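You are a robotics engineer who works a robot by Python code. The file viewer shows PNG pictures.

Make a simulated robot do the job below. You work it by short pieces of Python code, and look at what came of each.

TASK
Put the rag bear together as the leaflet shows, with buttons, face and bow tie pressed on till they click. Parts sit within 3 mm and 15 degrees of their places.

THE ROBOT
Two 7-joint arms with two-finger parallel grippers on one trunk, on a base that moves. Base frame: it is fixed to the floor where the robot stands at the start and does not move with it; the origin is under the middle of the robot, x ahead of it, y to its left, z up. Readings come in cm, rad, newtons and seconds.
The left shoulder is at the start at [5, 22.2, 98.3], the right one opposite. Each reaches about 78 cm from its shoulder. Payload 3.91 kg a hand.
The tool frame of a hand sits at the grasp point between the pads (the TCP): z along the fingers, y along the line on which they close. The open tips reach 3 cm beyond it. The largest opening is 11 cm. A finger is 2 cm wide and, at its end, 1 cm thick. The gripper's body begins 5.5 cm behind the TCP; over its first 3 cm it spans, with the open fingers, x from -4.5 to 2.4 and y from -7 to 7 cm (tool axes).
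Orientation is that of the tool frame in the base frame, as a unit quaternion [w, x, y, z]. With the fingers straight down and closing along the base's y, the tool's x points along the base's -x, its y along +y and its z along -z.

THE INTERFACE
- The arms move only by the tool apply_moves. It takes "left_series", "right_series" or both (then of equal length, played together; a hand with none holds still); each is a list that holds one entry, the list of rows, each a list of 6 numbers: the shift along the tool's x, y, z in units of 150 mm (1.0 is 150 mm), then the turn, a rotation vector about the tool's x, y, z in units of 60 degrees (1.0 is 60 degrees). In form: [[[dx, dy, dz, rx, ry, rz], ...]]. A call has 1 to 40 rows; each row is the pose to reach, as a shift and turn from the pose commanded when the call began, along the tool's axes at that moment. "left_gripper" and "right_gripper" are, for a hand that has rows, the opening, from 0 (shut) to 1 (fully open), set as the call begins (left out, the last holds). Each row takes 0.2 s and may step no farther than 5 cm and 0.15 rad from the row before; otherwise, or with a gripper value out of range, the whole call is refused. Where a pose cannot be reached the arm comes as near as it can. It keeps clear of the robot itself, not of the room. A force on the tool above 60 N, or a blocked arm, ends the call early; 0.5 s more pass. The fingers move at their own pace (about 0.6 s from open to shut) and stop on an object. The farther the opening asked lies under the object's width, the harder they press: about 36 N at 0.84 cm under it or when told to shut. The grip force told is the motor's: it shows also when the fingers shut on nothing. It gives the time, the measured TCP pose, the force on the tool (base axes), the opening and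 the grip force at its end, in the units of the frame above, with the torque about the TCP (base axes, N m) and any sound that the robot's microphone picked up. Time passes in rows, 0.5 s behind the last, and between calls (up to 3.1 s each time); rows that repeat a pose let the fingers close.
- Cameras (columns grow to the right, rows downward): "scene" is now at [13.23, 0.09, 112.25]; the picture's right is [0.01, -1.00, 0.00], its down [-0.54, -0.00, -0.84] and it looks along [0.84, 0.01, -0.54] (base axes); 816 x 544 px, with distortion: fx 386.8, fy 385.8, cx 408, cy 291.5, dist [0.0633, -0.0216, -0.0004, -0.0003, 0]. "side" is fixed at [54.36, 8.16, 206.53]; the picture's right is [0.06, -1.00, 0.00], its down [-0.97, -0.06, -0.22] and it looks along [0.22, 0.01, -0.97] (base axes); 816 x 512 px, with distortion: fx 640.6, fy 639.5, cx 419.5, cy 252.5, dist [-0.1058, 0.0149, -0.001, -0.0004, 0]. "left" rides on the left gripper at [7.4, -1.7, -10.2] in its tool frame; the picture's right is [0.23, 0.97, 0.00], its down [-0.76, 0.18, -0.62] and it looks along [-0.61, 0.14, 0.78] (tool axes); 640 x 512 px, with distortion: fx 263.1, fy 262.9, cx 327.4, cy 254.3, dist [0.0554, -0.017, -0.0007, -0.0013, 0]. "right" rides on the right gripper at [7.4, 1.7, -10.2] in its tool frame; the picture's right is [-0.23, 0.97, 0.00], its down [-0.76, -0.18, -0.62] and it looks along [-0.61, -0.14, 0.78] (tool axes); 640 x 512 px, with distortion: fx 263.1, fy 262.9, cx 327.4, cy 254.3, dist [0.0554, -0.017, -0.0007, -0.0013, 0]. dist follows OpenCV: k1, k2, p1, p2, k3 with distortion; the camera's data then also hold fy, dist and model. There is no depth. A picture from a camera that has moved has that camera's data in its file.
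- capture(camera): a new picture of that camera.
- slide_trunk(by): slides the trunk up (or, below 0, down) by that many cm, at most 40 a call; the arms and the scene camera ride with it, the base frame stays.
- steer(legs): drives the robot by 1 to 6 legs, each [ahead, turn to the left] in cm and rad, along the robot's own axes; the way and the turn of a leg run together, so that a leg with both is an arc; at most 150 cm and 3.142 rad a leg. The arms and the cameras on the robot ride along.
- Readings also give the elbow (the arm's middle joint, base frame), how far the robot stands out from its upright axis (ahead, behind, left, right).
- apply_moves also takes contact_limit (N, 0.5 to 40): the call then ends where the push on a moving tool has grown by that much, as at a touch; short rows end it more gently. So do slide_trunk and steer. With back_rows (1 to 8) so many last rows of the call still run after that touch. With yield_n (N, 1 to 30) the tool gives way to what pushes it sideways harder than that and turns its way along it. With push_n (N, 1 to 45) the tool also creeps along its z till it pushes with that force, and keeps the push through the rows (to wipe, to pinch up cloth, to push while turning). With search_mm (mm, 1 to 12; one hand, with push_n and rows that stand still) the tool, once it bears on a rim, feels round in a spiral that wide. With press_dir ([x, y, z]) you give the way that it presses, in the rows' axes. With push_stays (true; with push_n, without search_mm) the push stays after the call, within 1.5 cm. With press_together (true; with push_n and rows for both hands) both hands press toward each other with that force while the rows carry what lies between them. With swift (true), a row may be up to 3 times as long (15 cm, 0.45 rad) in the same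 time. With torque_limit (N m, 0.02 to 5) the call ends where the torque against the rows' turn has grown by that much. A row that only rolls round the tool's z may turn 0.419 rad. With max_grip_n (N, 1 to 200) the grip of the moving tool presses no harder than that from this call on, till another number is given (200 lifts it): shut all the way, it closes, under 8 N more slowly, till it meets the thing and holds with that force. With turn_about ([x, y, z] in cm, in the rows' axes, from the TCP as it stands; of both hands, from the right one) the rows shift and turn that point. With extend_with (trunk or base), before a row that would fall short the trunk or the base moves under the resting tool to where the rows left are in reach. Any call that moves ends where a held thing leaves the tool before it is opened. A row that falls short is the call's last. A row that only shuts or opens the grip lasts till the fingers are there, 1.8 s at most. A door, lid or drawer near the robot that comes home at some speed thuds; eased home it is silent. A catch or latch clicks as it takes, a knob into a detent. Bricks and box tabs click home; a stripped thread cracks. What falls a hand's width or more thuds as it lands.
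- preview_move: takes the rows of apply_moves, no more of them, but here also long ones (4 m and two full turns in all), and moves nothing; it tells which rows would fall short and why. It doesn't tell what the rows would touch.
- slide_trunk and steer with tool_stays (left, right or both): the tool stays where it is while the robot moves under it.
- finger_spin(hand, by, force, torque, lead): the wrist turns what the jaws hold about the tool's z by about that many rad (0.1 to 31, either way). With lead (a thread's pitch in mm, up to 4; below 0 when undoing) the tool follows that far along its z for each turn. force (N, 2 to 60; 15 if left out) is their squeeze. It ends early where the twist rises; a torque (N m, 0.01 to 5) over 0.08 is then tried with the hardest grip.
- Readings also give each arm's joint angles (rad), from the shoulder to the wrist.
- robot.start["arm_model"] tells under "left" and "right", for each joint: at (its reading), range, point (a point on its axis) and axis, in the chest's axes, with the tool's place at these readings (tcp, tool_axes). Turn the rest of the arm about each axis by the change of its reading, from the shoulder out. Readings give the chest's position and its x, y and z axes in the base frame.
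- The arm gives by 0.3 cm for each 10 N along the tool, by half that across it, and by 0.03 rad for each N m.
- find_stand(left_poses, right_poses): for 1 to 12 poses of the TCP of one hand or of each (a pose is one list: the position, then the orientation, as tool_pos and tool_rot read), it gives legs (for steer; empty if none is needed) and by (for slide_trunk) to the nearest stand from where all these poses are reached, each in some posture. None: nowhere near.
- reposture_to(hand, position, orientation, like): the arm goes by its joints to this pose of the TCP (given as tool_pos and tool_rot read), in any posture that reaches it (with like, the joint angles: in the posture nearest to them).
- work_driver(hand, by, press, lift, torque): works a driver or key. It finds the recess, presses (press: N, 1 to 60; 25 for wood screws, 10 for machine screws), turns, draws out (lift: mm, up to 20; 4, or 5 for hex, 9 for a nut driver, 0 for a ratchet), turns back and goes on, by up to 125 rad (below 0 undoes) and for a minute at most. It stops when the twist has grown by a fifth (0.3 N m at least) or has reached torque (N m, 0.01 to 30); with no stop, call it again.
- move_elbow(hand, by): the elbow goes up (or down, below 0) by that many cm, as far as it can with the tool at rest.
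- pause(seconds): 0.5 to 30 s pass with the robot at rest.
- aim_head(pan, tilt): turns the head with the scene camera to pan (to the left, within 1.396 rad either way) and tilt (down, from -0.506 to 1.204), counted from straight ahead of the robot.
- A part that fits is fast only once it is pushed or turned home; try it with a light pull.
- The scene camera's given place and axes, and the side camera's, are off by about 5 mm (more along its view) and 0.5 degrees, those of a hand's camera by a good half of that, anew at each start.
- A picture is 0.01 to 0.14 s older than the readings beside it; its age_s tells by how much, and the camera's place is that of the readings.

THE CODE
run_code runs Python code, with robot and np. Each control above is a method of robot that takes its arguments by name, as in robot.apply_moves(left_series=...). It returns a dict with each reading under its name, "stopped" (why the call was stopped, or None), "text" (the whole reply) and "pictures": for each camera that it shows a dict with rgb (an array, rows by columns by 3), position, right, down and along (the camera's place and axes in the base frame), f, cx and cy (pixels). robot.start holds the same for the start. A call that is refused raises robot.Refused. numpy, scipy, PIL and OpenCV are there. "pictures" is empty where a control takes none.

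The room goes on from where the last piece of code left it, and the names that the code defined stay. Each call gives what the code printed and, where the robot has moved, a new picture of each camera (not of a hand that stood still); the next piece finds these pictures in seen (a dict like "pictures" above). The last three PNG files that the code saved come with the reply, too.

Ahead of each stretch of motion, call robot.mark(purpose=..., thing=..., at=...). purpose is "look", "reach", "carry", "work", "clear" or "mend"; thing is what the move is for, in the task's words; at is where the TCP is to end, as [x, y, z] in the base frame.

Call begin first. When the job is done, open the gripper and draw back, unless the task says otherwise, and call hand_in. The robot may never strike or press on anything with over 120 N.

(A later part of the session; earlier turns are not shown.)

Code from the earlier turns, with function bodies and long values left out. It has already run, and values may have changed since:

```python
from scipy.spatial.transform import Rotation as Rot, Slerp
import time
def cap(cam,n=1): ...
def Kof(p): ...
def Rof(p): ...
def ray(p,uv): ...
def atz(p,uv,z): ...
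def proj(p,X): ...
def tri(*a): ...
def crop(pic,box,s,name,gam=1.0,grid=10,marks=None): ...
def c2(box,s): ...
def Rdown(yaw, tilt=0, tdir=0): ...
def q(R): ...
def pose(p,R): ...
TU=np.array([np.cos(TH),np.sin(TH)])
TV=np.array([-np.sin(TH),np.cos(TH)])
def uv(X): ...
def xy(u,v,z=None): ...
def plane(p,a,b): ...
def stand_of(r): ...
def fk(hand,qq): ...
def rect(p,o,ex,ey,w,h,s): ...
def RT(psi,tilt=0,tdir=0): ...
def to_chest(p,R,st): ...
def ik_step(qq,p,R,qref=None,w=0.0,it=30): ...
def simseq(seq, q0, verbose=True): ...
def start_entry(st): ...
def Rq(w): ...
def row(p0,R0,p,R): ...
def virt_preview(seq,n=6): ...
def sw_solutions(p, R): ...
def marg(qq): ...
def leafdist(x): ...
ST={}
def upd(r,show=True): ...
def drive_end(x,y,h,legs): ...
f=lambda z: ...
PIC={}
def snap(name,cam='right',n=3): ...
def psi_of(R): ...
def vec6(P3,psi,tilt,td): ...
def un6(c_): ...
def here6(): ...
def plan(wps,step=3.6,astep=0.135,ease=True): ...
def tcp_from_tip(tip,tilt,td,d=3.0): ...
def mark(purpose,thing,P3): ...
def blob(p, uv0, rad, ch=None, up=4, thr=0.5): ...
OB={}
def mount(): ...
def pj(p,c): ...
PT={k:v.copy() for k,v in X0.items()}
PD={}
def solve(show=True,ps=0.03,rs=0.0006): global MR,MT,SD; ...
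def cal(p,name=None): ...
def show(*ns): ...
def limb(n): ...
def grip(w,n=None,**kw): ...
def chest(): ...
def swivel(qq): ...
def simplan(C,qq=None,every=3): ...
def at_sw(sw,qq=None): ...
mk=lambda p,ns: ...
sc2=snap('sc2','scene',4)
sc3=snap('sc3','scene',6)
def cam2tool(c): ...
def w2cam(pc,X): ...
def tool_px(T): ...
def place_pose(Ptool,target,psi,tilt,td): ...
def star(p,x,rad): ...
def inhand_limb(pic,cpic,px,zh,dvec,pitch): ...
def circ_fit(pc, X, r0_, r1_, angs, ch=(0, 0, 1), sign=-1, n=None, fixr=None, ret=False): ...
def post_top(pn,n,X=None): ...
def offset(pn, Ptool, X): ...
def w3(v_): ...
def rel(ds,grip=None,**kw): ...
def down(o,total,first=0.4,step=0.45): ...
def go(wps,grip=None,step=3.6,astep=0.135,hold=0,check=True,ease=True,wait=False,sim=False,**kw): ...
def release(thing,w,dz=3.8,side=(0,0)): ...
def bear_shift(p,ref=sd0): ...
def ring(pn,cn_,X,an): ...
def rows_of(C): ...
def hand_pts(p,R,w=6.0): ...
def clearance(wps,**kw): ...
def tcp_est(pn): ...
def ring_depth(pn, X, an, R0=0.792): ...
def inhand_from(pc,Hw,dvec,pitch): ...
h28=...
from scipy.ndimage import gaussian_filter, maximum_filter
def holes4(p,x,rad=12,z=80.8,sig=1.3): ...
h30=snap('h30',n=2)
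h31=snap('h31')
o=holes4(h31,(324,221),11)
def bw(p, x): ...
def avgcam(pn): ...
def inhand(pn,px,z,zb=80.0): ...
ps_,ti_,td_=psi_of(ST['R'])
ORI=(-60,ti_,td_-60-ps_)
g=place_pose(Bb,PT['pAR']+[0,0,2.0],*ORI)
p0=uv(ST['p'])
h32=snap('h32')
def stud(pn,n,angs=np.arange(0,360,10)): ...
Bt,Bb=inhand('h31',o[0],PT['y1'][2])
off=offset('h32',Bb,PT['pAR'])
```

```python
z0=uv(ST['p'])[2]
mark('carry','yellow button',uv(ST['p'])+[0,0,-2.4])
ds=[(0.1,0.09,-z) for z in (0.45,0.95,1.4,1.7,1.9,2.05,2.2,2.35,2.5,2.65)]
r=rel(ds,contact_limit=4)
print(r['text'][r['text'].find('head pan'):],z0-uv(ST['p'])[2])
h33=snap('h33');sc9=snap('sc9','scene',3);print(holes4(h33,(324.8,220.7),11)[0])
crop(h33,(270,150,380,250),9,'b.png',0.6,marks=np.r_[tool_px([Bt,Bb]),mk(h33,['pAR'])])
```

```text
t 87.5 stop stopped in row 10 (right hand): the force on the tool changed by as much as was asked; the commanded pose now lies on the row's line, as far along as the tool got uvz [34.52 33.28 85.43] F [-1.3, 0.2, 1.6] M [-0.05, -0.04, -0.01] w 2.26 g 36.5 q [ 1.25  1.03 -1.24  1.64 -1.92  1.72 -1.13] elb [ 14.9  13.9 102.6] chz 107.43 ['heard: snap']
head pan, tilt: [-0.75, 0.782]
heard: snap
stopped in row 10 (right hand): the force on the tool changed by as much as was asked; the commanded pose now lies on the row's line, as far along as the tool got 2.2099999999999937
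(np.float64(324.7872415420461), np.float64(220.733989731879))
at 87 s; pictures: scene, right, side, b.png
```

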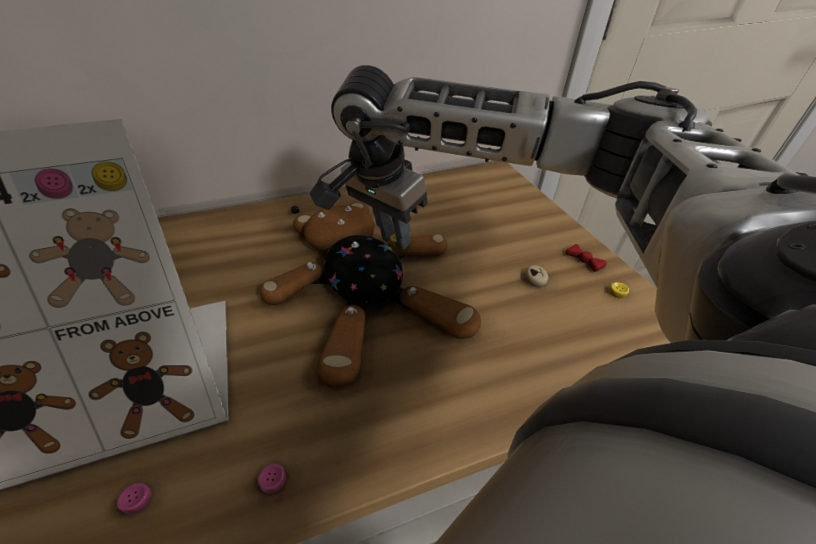

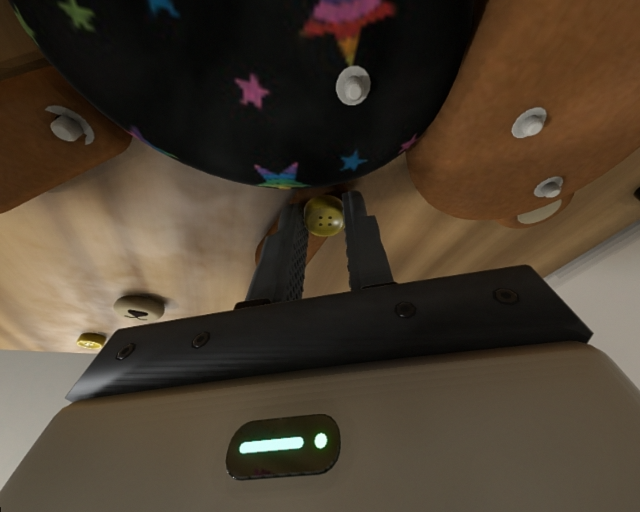

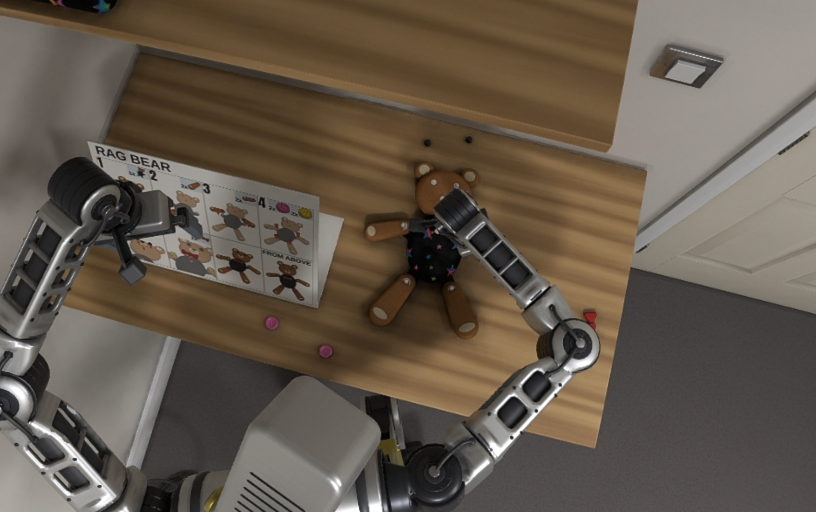

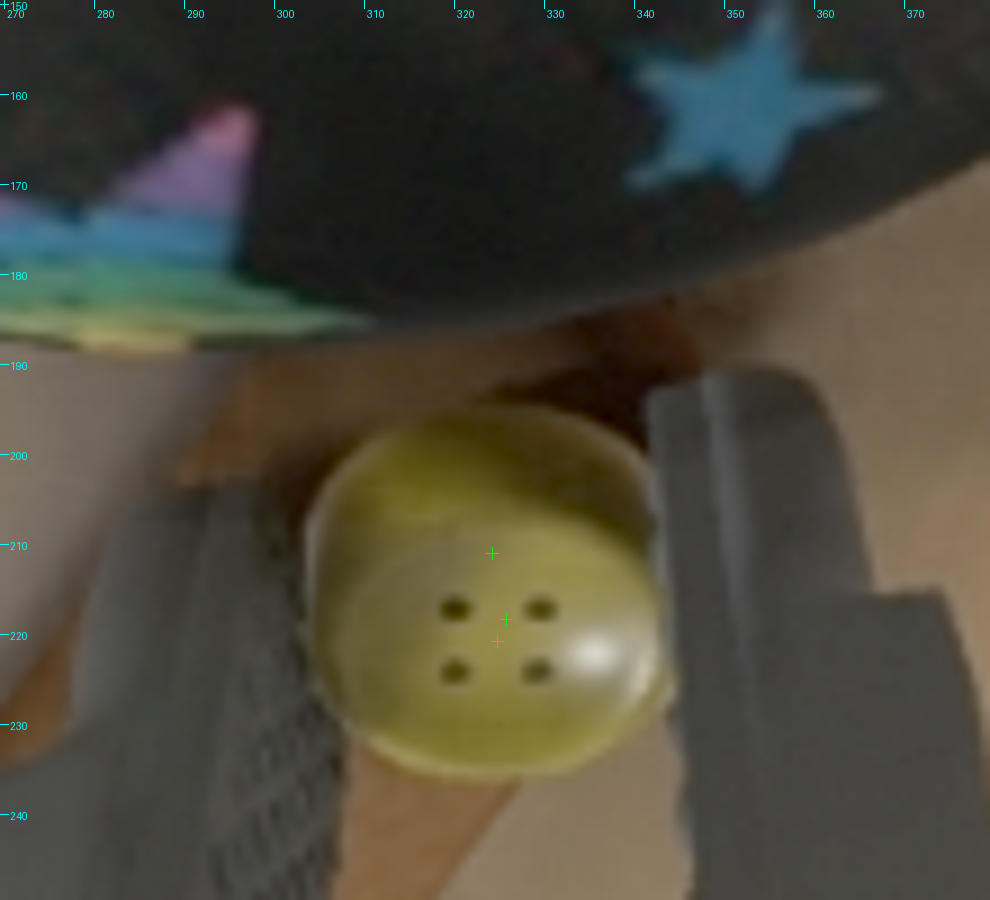

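```python
def reg(pn,stars=(),studs=(),posts=(),show_=False):
    p=PIC[pn];pc=cal(p,pn if pn in PD else None)
    for n in stars:
        x=proj(pc,PT[n])[0];dist=w2cam(pc,PT[n])[2];rad=int(0.95*263/dist)+2
        if rad<x[0]<640-rad and rad*0.8<x[1]: OB[(pn,n)]=(star(p,x,rad),.5)
    if stars: solve(ps=0.1,rs=0.002,show=False)
    for n in studs:
        pc=cal(p,pn if pn in PD else None);X=PT[n]
        o_=circ_fit(pc,X,0.35,0.85,np.arange(0,360,10));o_=circ_fit(pc,o_[0],0.45,0.68,np.arange(0,360,10))
        if o_[2]<0.015 and abs(o_[1]-0.553)<0.03: OB[(pn,n)]=(tuple(proj(pc,o_[0])[0]),.4)
        else: print('stud fail',n,o_[1:])
    solve(ps=0.1,rs=0.002,show=show_)
    pc=cal(p,pn);print({k[1]:(proj(pc,PT[k[1]])[0]-v[0]).round(1).tolist() for k,v in OB.items() if k[0]==pn},PD[pn][:3].round(2))
t0=time.time()
reg('h33',('pk2','bl2','g2'),('sBow','sNose','sER'));print(time.time()-t0)
print(offset('h33',Bb,PT['pAR']))
# height of the arm's ring beside the post
for pn in ('h27','h32'):
    pc=cal(PIC[pn],pn);o_=circ_fit(pc,PT['pAR']-[0,0,0.55],0.55,1.0,np.arange(75-85,75+86,5));print(uv(o_[0]),o_[1:],pc['position'][2]+(o_[0][2]-pc['position'][2])*0.792/o_[1])
```

```text
{'pk2': [-0.0, -0.0], 'bl2': [-0.0, 0.1], 'sBow': [0.1, -0.0], 'sNose': [0.0, 0.0], 'sER': [-0.0, 0.0]} [ 0.07  0.07 -0.03]
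25.984808206558228
[-0.005 -0.038  0.462]
[34.884 32.567 82.131] (np.float64(0.797), 0.003, 35) 82.24037984743991
[34.878 32.594 82.131] (np.float64(0.797), 0.006, 35) 82.21918005898657
at 87 s; pictures: none, as the robot has not moved
```

```python
release('yellow button',3.8,dz=3.2)
h34=snap('h34',n=2)
b=uv(PT['y2']);print(b)
g=np.array([b[0],b[1],83.27])
mark('reach','yellow button',g)
r=go([((27,21,88.6),-80,5,-60),((g[0]+0.5,g[1]+0.8,85.8),-98,0,0),(g,-100,0,0)],grip=4.2,step=3.0)
if r:
  h35=snap('h35');o=holes4(h35,mk(h35,['y2'])[0],12);print(o,mk(h35,['y2']))
  crop(h34,(250,130,400,250),6,'a.png',0.6,marks=proj(avgcam('h34'),[PT['pAR']+[0,0,0.35]]))
  crop(h35,(250,150,400,270),6,'b.png',0.7,marks=[o[0]])
```

```text
t 88.9 stop None uvz [34.58 33.23 88.57] F [0.1, -0.2, -0.2] M [-0.01, -0.02, 0.01] w 3.77 g 0.2 q [ 1.3   1.03 -1.22  1.65 -1.89  1.79 -1.14] elb [ 15.2  14.  103.5] chz 107.44 []
[15.647  5.612 80.782]
t 91.8 stop None uvz [15.6   5.61 83.04] F [-0.1, -0.8, 0.4] M [-0.02, 0.03, 0.01] w 4.12 g 0.0 q [ 1.13  2.12 -1.54  1.98 -1.49  1.16 -1.13] elb [-10.1   0.6 113.7] chz 107.68 []
((np.float64(323.4153849555056), np.float64(218.4709613082768)), array([0.361, 0.365, 0.36 , 0.367])) [[324.157 218.652]]
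at 92 s; pictures: scene, right, side, a.png, b.png
```

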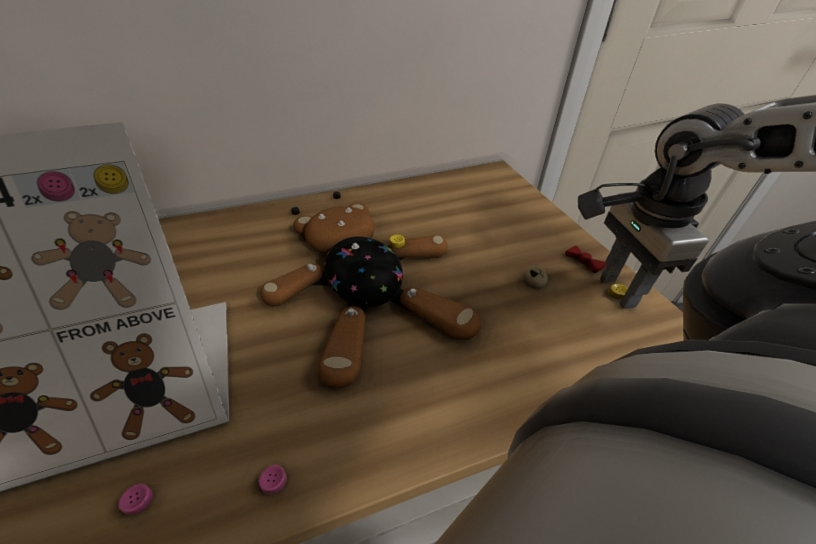

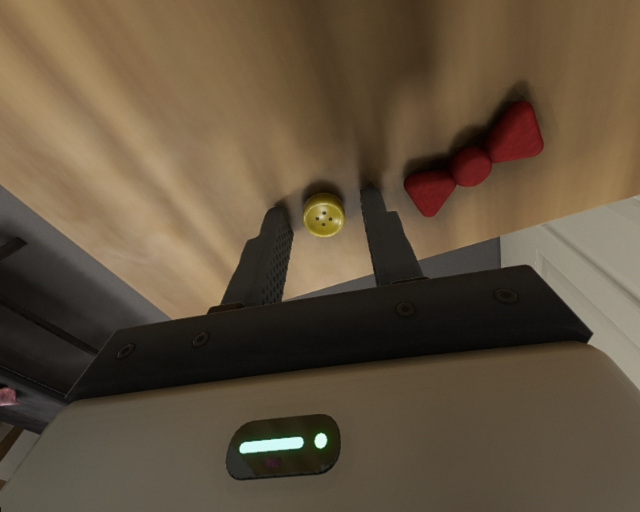

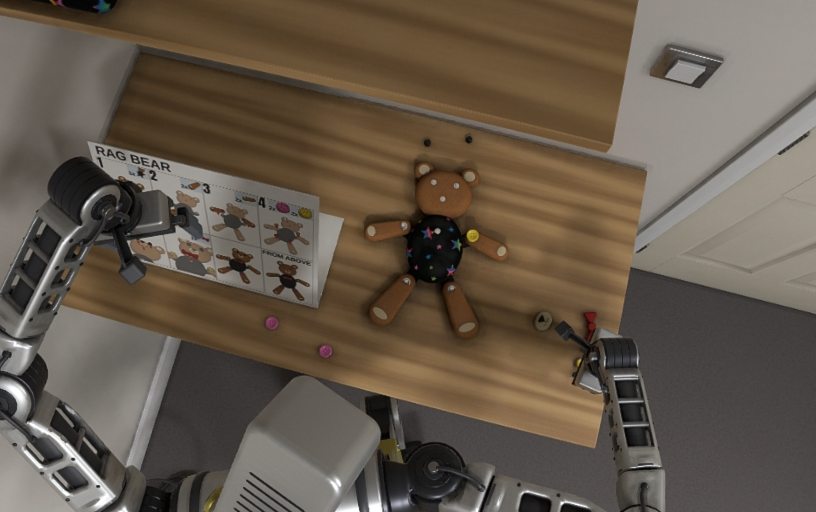

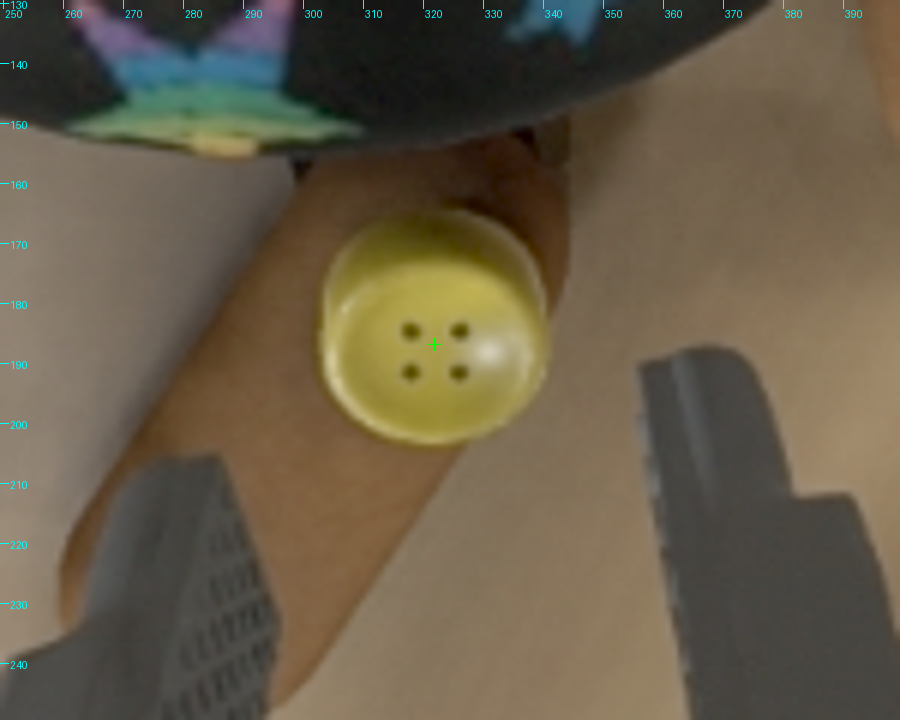

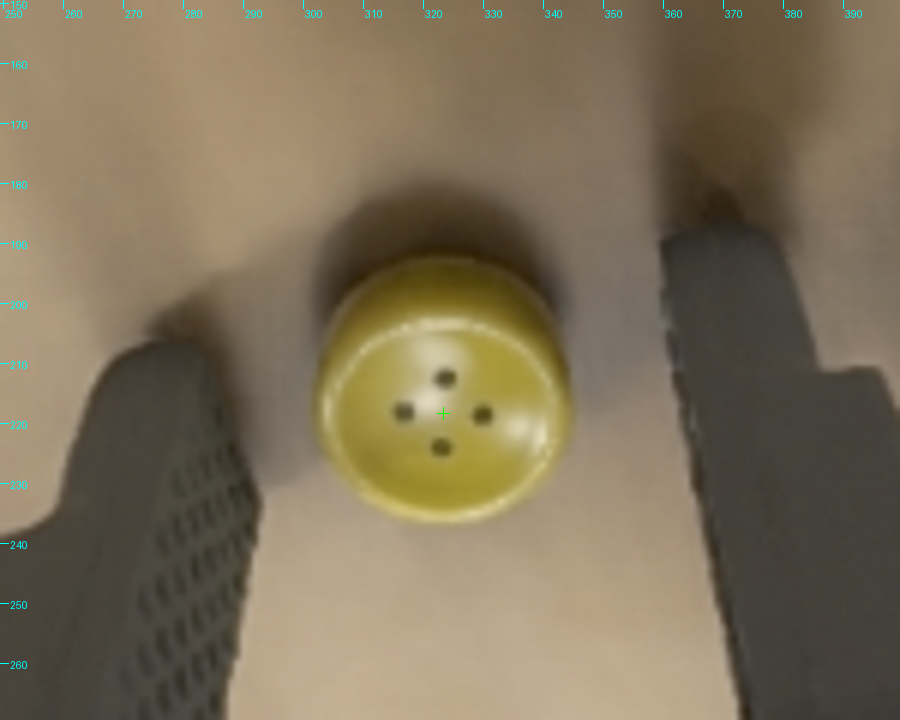

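```python
r=grip(0,40)
h36=snap('h36');o=holes4(h36,(323.4,218.5),12);print(o)
def hole_yaw(p,x,rad=12,z=80.8,sig=1.3):
    u,v=int(round(x[0])),int(round(x[1]));g=np.log(p['avg'].sum(2)+10);D_=gaussian_filter(g,sig*2.2)-gaussian_filter(g,sig*0.8)
    W=D_[v-rad:v+rad+1,u-rad:u+rad+1];m=(W==maximum_filter(W,5 if sig>1 else 3));yy,xx=np.nonzero(m);k=np.argsort(-W[yy,xx])[:4]
    Pw=np.array([uv(atz(cal(p),(u-rad+x_,v-rad+y_),z)) for y_,x_ in zip(yy[k],xx[k])]);Pw-=Pw.mean(0)
    return np.degrees(np.angle(-np.sum((Pw[:,0]+1j*Pw[:,1])**4)))/4
print('hole square yaw: AR',hole_yaw(h34,(322,188),10,83),'y2',hole_yaw(h36,o[0]),'k1',hole_yaw(sc3,OB[('sc3','k1')][0],8,sig=1.0),'k2',hole_yaw(sc3,OB[('sc3','k2')][0],7,sig=1.0))
print(uv(tcp_est('h36')),uv(ST['p']))
Bt,Bb=inhand('h36',o[0],PT['y1'][2]);print(Bt,Bb,psi_of(ST['R']))
sc10=snap('sc10','scene',8);l2=snap('l2','left',4)
crop(sc10,(20,150,190,330),7,'a.png',0.6)
crop(sc2,(195,300,470,470),5,'b.png',0.6)
```

```text
t 92.6 stop None uvz [15.6   5.61 83.06] F [0.9, -0.1, -0.7] M [0.01, 0.01, 0.01] w 2.25 g 35.8 q [ 1.13  2.12 -1.54  1.98 -1.5   1.16 -1.13] elb [-10.1   0.6 113.7] chz 107.68 []
((np.float64(324.1176842703749), np.float64(219.15477231672705)), array([0.375, 0.372, 0.377, 0.368]))
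hole square yaw: AR 16.093230044184008 y2 21.88864380725243 k1 11.705353911287759 k2 -22.36333978597559
[15.609  5.593 83.193] [15.598  5.608 83.06 ]
[0.019 0.021 2.337] [0.019 0.021 3.127] (np.float64(-100.02638726417379), np.float64(0.0), np.float64(10.75))
at 93 s; pictures: scene, right, side, a.png, b.png
```

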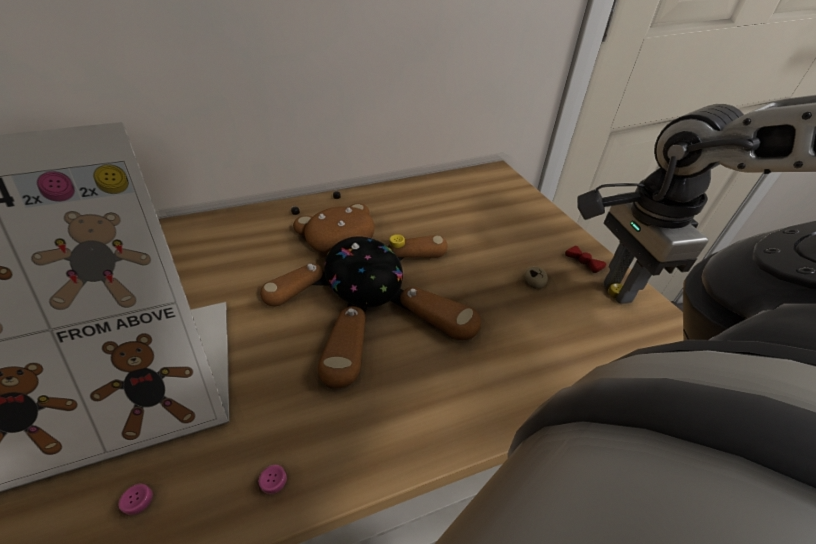

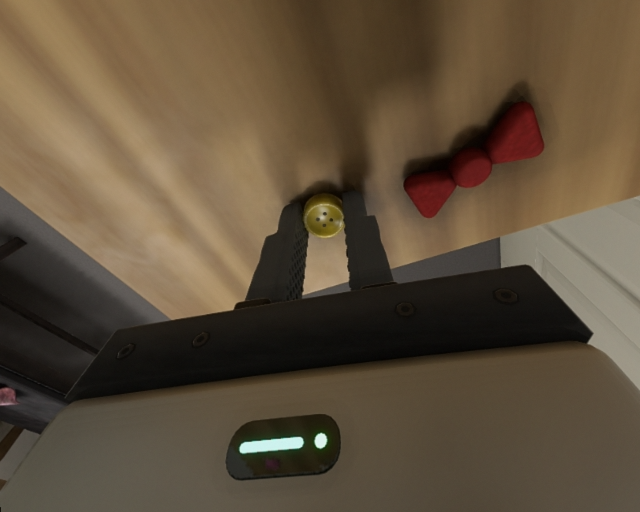

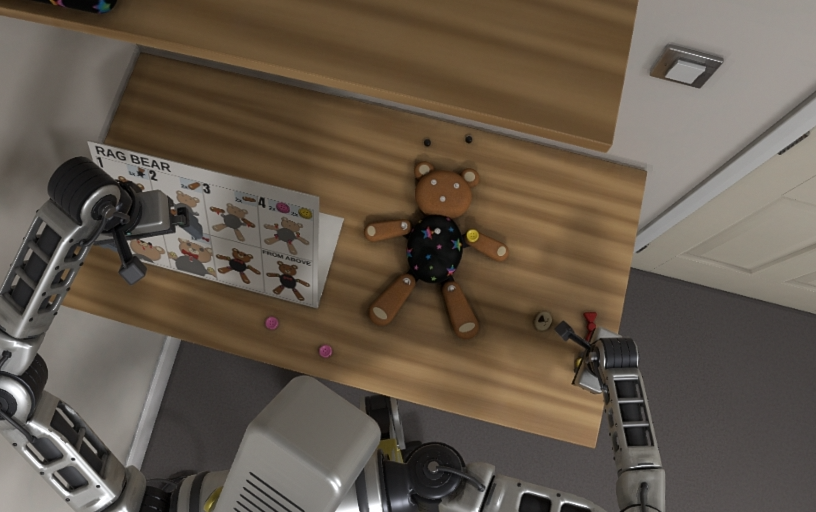

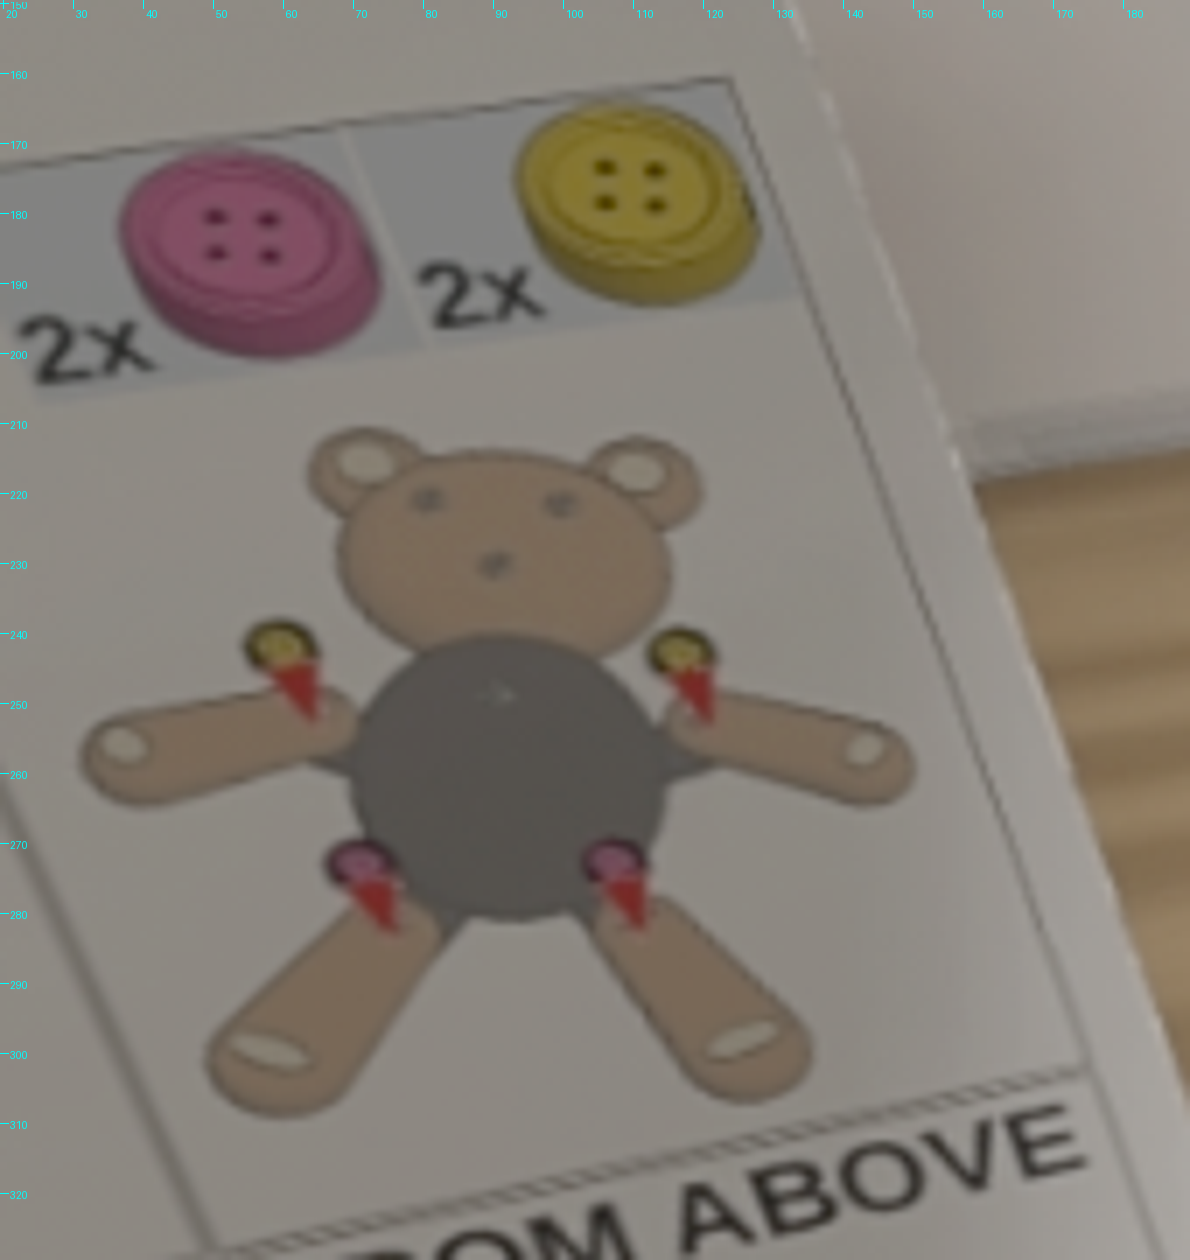

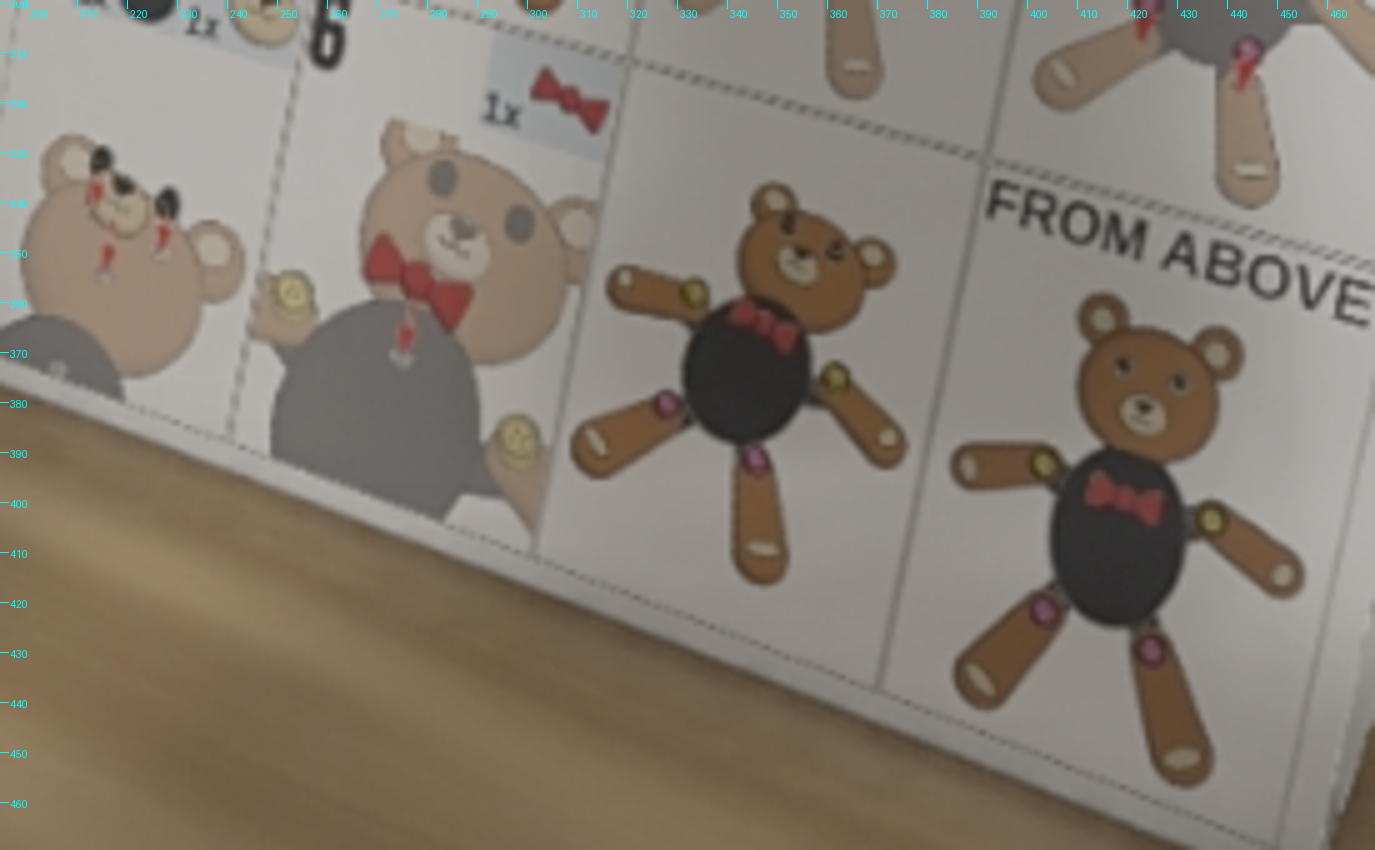

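```python
ORI=(-117,0,0)
g=place_pose(Bb,PT['pAL']+[0,0,2.7],*ORI);print(g);p0=uv(ST['p'])
mark('carry','yellow button',g-[0,0,3.15])
r=go([((p0[0]+1.5,p0[1]+3,87.2),-101,0,0),((28,33,89.6),-112,0,0),(g,)+ORI],step=3.2)
h37=snap('h37');print(holes4(h37,(324.1,219.1),11)[0])
crop(h37,(130,60,520,320),3.2,'a.png',0.6,grid=20,marks=np.r_[tool_px([Bt,Bb]),mk(h37,['pAL','pLL','pk1','pk2','bl2','sBow','sEL','sNose','earL','eyeL'])])
crop(h37,(285,150,365,245),10,'b.png',0.6,marks=np.r_[tool_px([Bt,Bb]),mk(h37,['pAL'])])
```

```text
[33.582 46.524 88.508]
t 96.2 stop None uvz [33.7  46.54 88.66] F [0.3, 0.0, -0.2] M [-0.02, 0.02, 0.01] w 2.25 g 36.8 q [ 1.3   0.71 -1.15  1.45 -1.81  1.78 -0.02] elb [ 19.3  22.4 102.1] chz 107.83 []
(np.float64(324.1002512957634), np.float64(219.21530088311178))
at 96 s; pictures: scene, right, side, a.png, b.png
```

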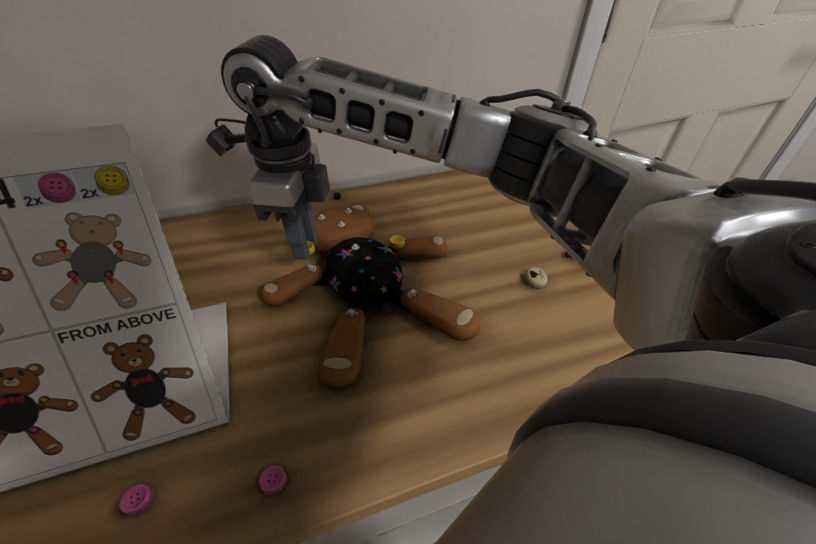

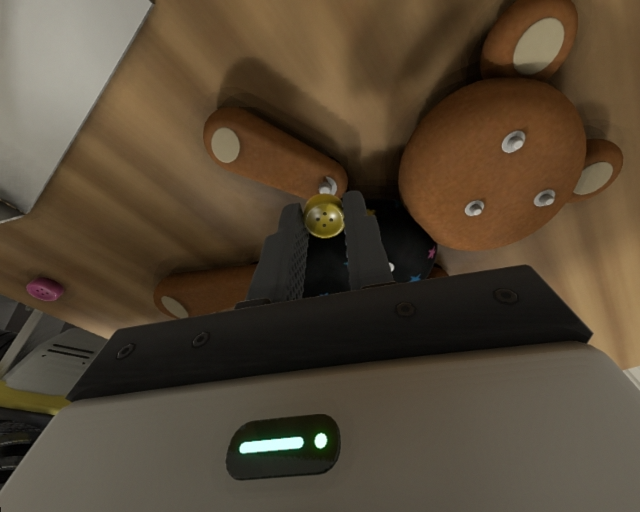

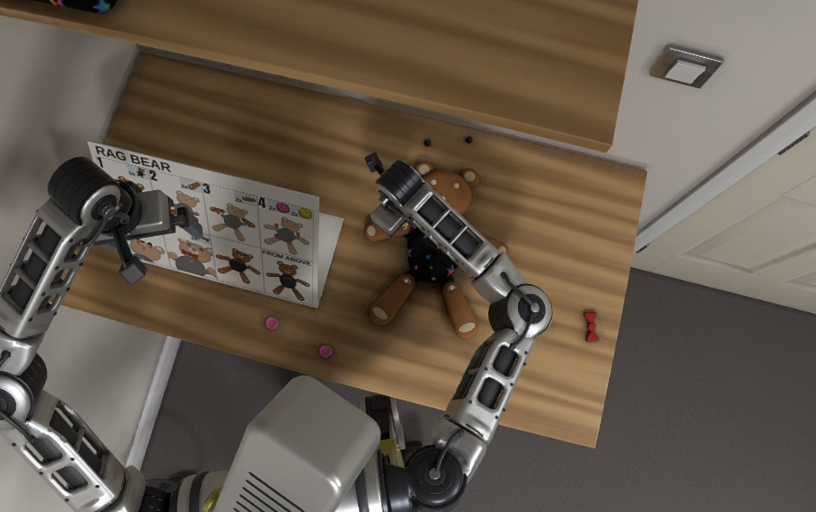

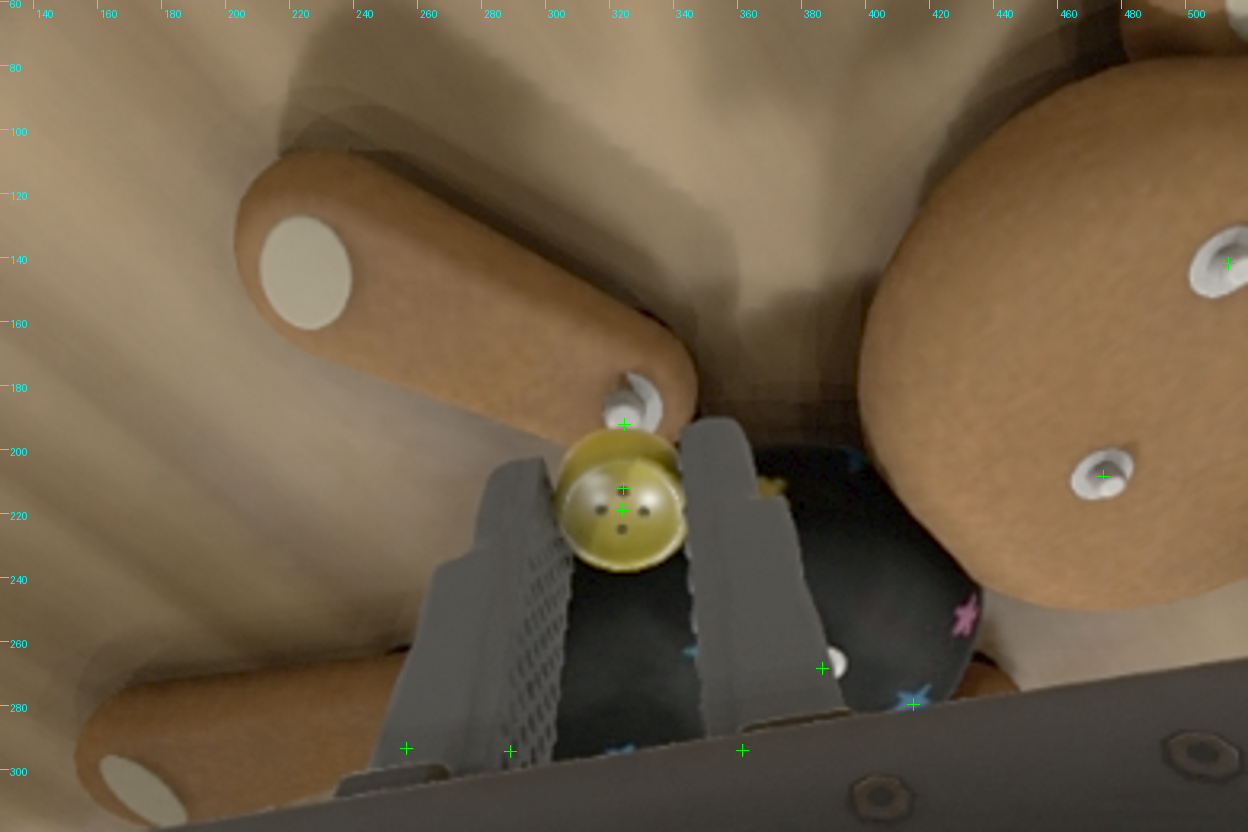

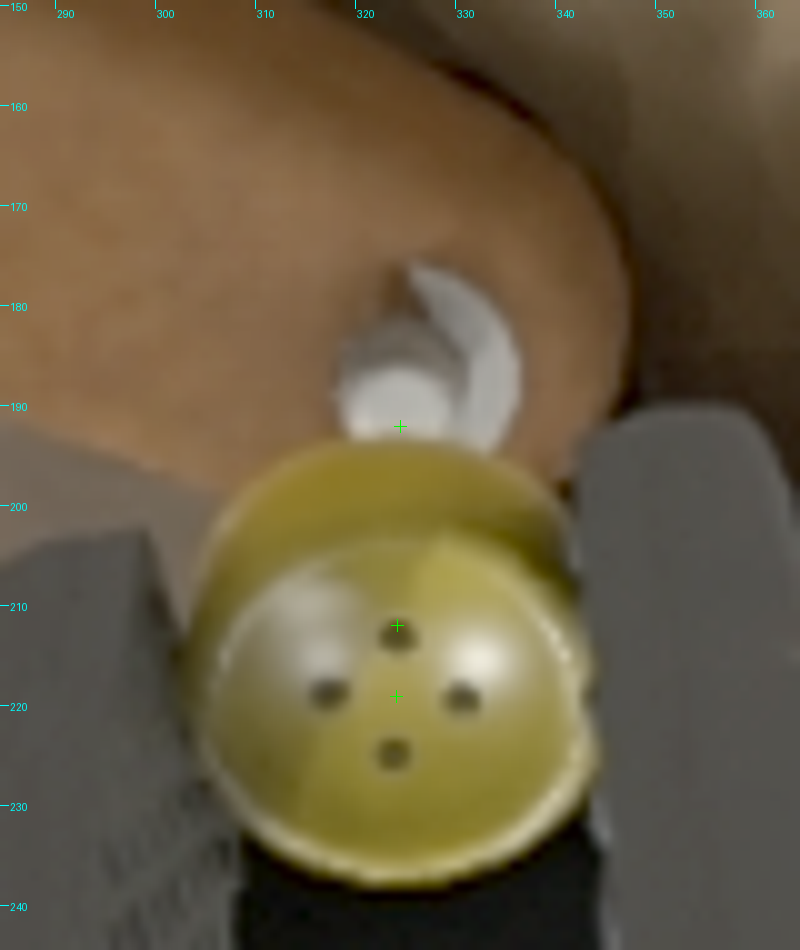

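```python
OB[('h37','pAL')]=((324.1,190.9),.4)
OB[('h37','earL')]=(blob(h37,(539,44),33)[0],.6)
reg('h37',(),('sEL','sNose','sER'))
Bt,Bb=inhand('h36',o[0],PT['y1'][2])
off=offset('h37',Bb,PT['pAL']);print(off);show('pAL')
def press(thing,off,seat=0.48,lim=6,over=0.45):
    gap=-off[2];z0=uv(ST['p'])[2]
    mark('work',thing,uv(ST['p'])+[off[0],off[1],-gap-seat])
    a_=np.linspace(0,gap-0.25,max(1,int(np.ceil((gap-0.25)/0.48)))+1)[1:];zs=np.r_[a_,np.arange(gap,gap+seat+over+0.01,0.15)]
    r=rel([(off[0],off[1],-z) for z in zs],contact_limit=lim);print('went',round(z0-uv(ST['p'])[2],2),'of',round(gap+seat,2));return r
if np.linalg.norm(off[:2])<0.3:
  r=press('yellow button',off)
  h38=snap('h38');print(holes4(h38,(324.1,219.1),11)[0])
```

```text
{'pAL': [-0.0, 0.1], 'earL': [-0.0, 0.2], 'sEL': [-0.0, -0.1], 'sNose': [-0.0, -0.0], 'sER': [0.1, -0.1]} [0.03 0.02 0.01]
[-0.065 -0.02  -2.872]
pAL [33.64 46.56 82.67] [0.05 0.05 0.11]
t 99.5 stop stopped in row 13 (right hand): the force on the tool changed by as much as was asked; the commanded pose now lies on the row's line, as far along as the tool got uvz [33.67 46.56 85.43] F [0.1, 0.4, 0.8] M [0.1, 0.0, 0.03] w 2.25 g 35.6 q [ 1.24  0.71 -1.17  1.45 -1.84  1.71 -0.02] elb [ 18.4  22.3 100.8] chz 107.82 ['heard: snap']
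went 3.23 of 3.35
(np.float64(324.1011763497517), np.float64(219.20759763436527))
at 99 s; pictures: scene, right, side
```

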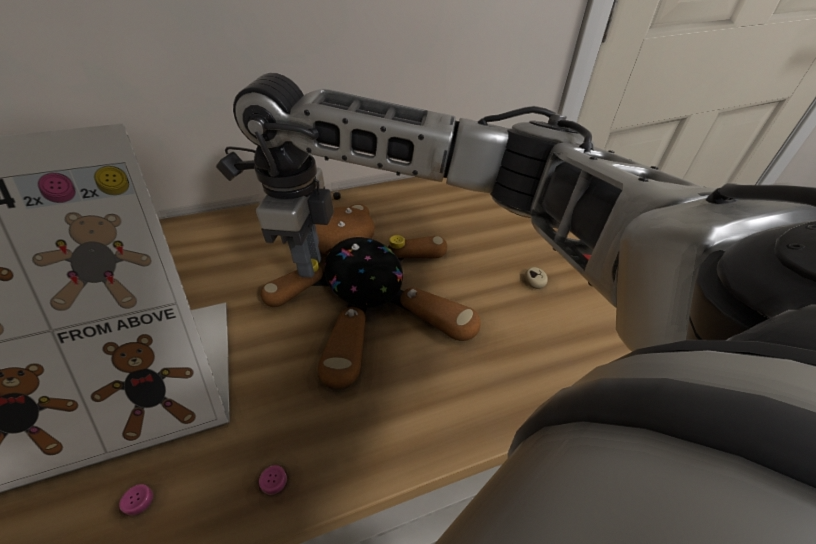

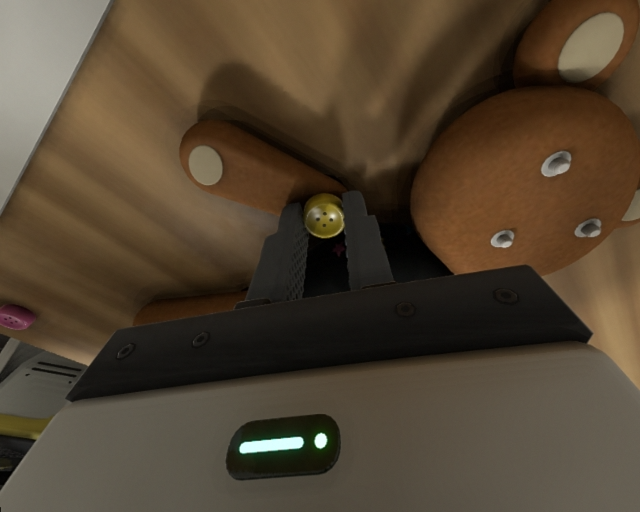

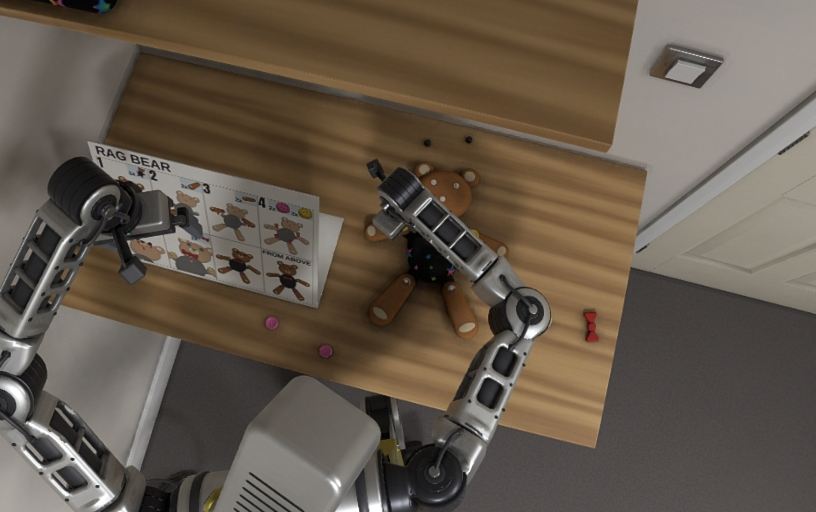

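```python
release('yellow button',3.8,dz=3.2)
h39=snap('h39',n=2)
b=uv(PT['k1']);print(b)
g=np.array([b[0],b[1],83.3])
wps=[((19,45,88.8),-118,0,0),((9.5,54,88),-122,0,0),((g[0]-0.3,g[1]-1.2,85.6),-125,0,0),(g,-125,0,0)]
clearance(wps,step=3.4)
crop(h39,(250,130,400,250),6,'a.png',0.6,marks=proj(avgcam('h39'),[PT['pAL']+[0,0,0.35]]))
```

```text
t 100.9 stop None uvz [33.67 46.44 88.58] F [0.2, -0.4, 0.5] M [0.01, -0.01, -0.01] w 3.75 g 0.0 q [ 1.3   0.72 -1.15  1.46 -1.81  1.78 -0.02] elb [ 18.7  22.  102.1] chz 107.82 []
[ 8.32  66.795 80.779]
0 [  32.   46.   89. -117.    0.    0.] wrist 13.3 fore 13.3 hand 8.7 maxu 39.7 tipz 85.6 bodyz 94.1 elb [ 18.  21. 102.] j [0.76 1.56 1.79 0.04] 0.0
1 [  28.   45.   89. -117.    0.    0.] wrist 13.5 fore 13.5 hand 6.9 maxu 36.5 tipz 85.7 bodyz 94.2 elb [ 18.  19. 102.] j [0.81 1.72 1.8  0.15] 0.0
2 [  25.   45.   89. -117.    0.    0.] wrist 14.2 fore 14.2 hand 5.1 maxu 33.2 tipz 85.8 bodyz 94.3 elb [ 17.  18. 101.] j [0.86 1.87 1.81 0.26] 0.0
3 [  22.   45.   89. -118.    0.    0.] wrist 15.3 fore 15.3 hand 4.4 maxu 29.9 tipz 85.8 bodyz 94.3 elb [ 17.  17. 101.] j [0.88 2.   1.81 0.37] 0.0
4 [  18.   45.   89. -118.    0.    0.] wrist 16.7 fore 16.7 hand 4.5 maxu 26.7 tipz 85.8 bodyz 94.3 elb [ 16.  17. 101.] j [0.89 2.12 1.82 0.49] 0.0
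5 [  15.   46.   89. -119.    0.    0.] wrist 17.4 fore 17.4 hand 4.3 maxu 23.7 tipz 85.7 bodyz 94.2 elb [ 17.  18. 100.] j [0.84 2.2  1.84 0.63] 0.0
6 [  13.   48.   89. -120.    0.    0.] wrist 17.6 fore 17.6 hand 3.6 maxu 21.3 tipz 85.5 bodyz 94.0 elb [ 18.  21. 100.] j [0.75 2.23 1.85 0.76] 0.0
7 [  11.   51.   88. -121.    0.    0.] wrist 17.6 fore 17.6 hand 3.4 maxu 19.4 tipz 85.3 bodyz 93.8 elb [18. 24. 99.] j [0.63 2.22 1.87 0.88] 0.0
8 [   9.   54.   88. -122.    0.    0.] wrist 17.6 fore 17.4 hand 4.2 maxu 18.1 tipz 85.0 bodyz 93.5 elb [19. 28. 99.] j [0.51 2.17 1.88 0.97] 0.0
9 [   9.   57.   88. -123.    0.    0.] wrist 17.3 fore 16.2 hand 4.0 maxu 17.6 tipz 84.6 bodyz 93.1 elb [19. 31. 98.] j [0.4  2.07 1.88 1.01] 0.0
10 [   8.   61.   87. -124.    0.    0.] wrist 17.4 fore 15.0 hand 3.0 maxu 17.3 tipz 84.2 bodyz 92.7 elb [18. 35. 98.] j [0.29 1.97 1.86 1.02] 0.0
11 [   8.   64.   86. -125.    0.    0.] wrist 17.3 fore 13.8 hand 2.9 maxu 17.1 tipz 83.4 bodyz 91.9 elb [17. 37. 98.] j [0.19 1.85 1.84 1.02] 0.0
12 [   8.   66.   85. -125.    0.    0.] wrist 16.3 fore 12.6 hand 1.9 maxu 17.1 tipz 81.5 bodyz 90.0 elb [17. 39. 98.] j [0.12 1.73 1.8  0.98] 0.0
13 [   8.   67.   83. -125.    0.    0.] wrist 15.6 fore 12.0 hand 1.2 maxu 17.3 tipz 80.3 bodyz 88.8 elb [16. 40. 97.] j [0.11 1.7  1.77 0.97] 0.0
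at 101 s; pictures: scene, right, side, a.png
```

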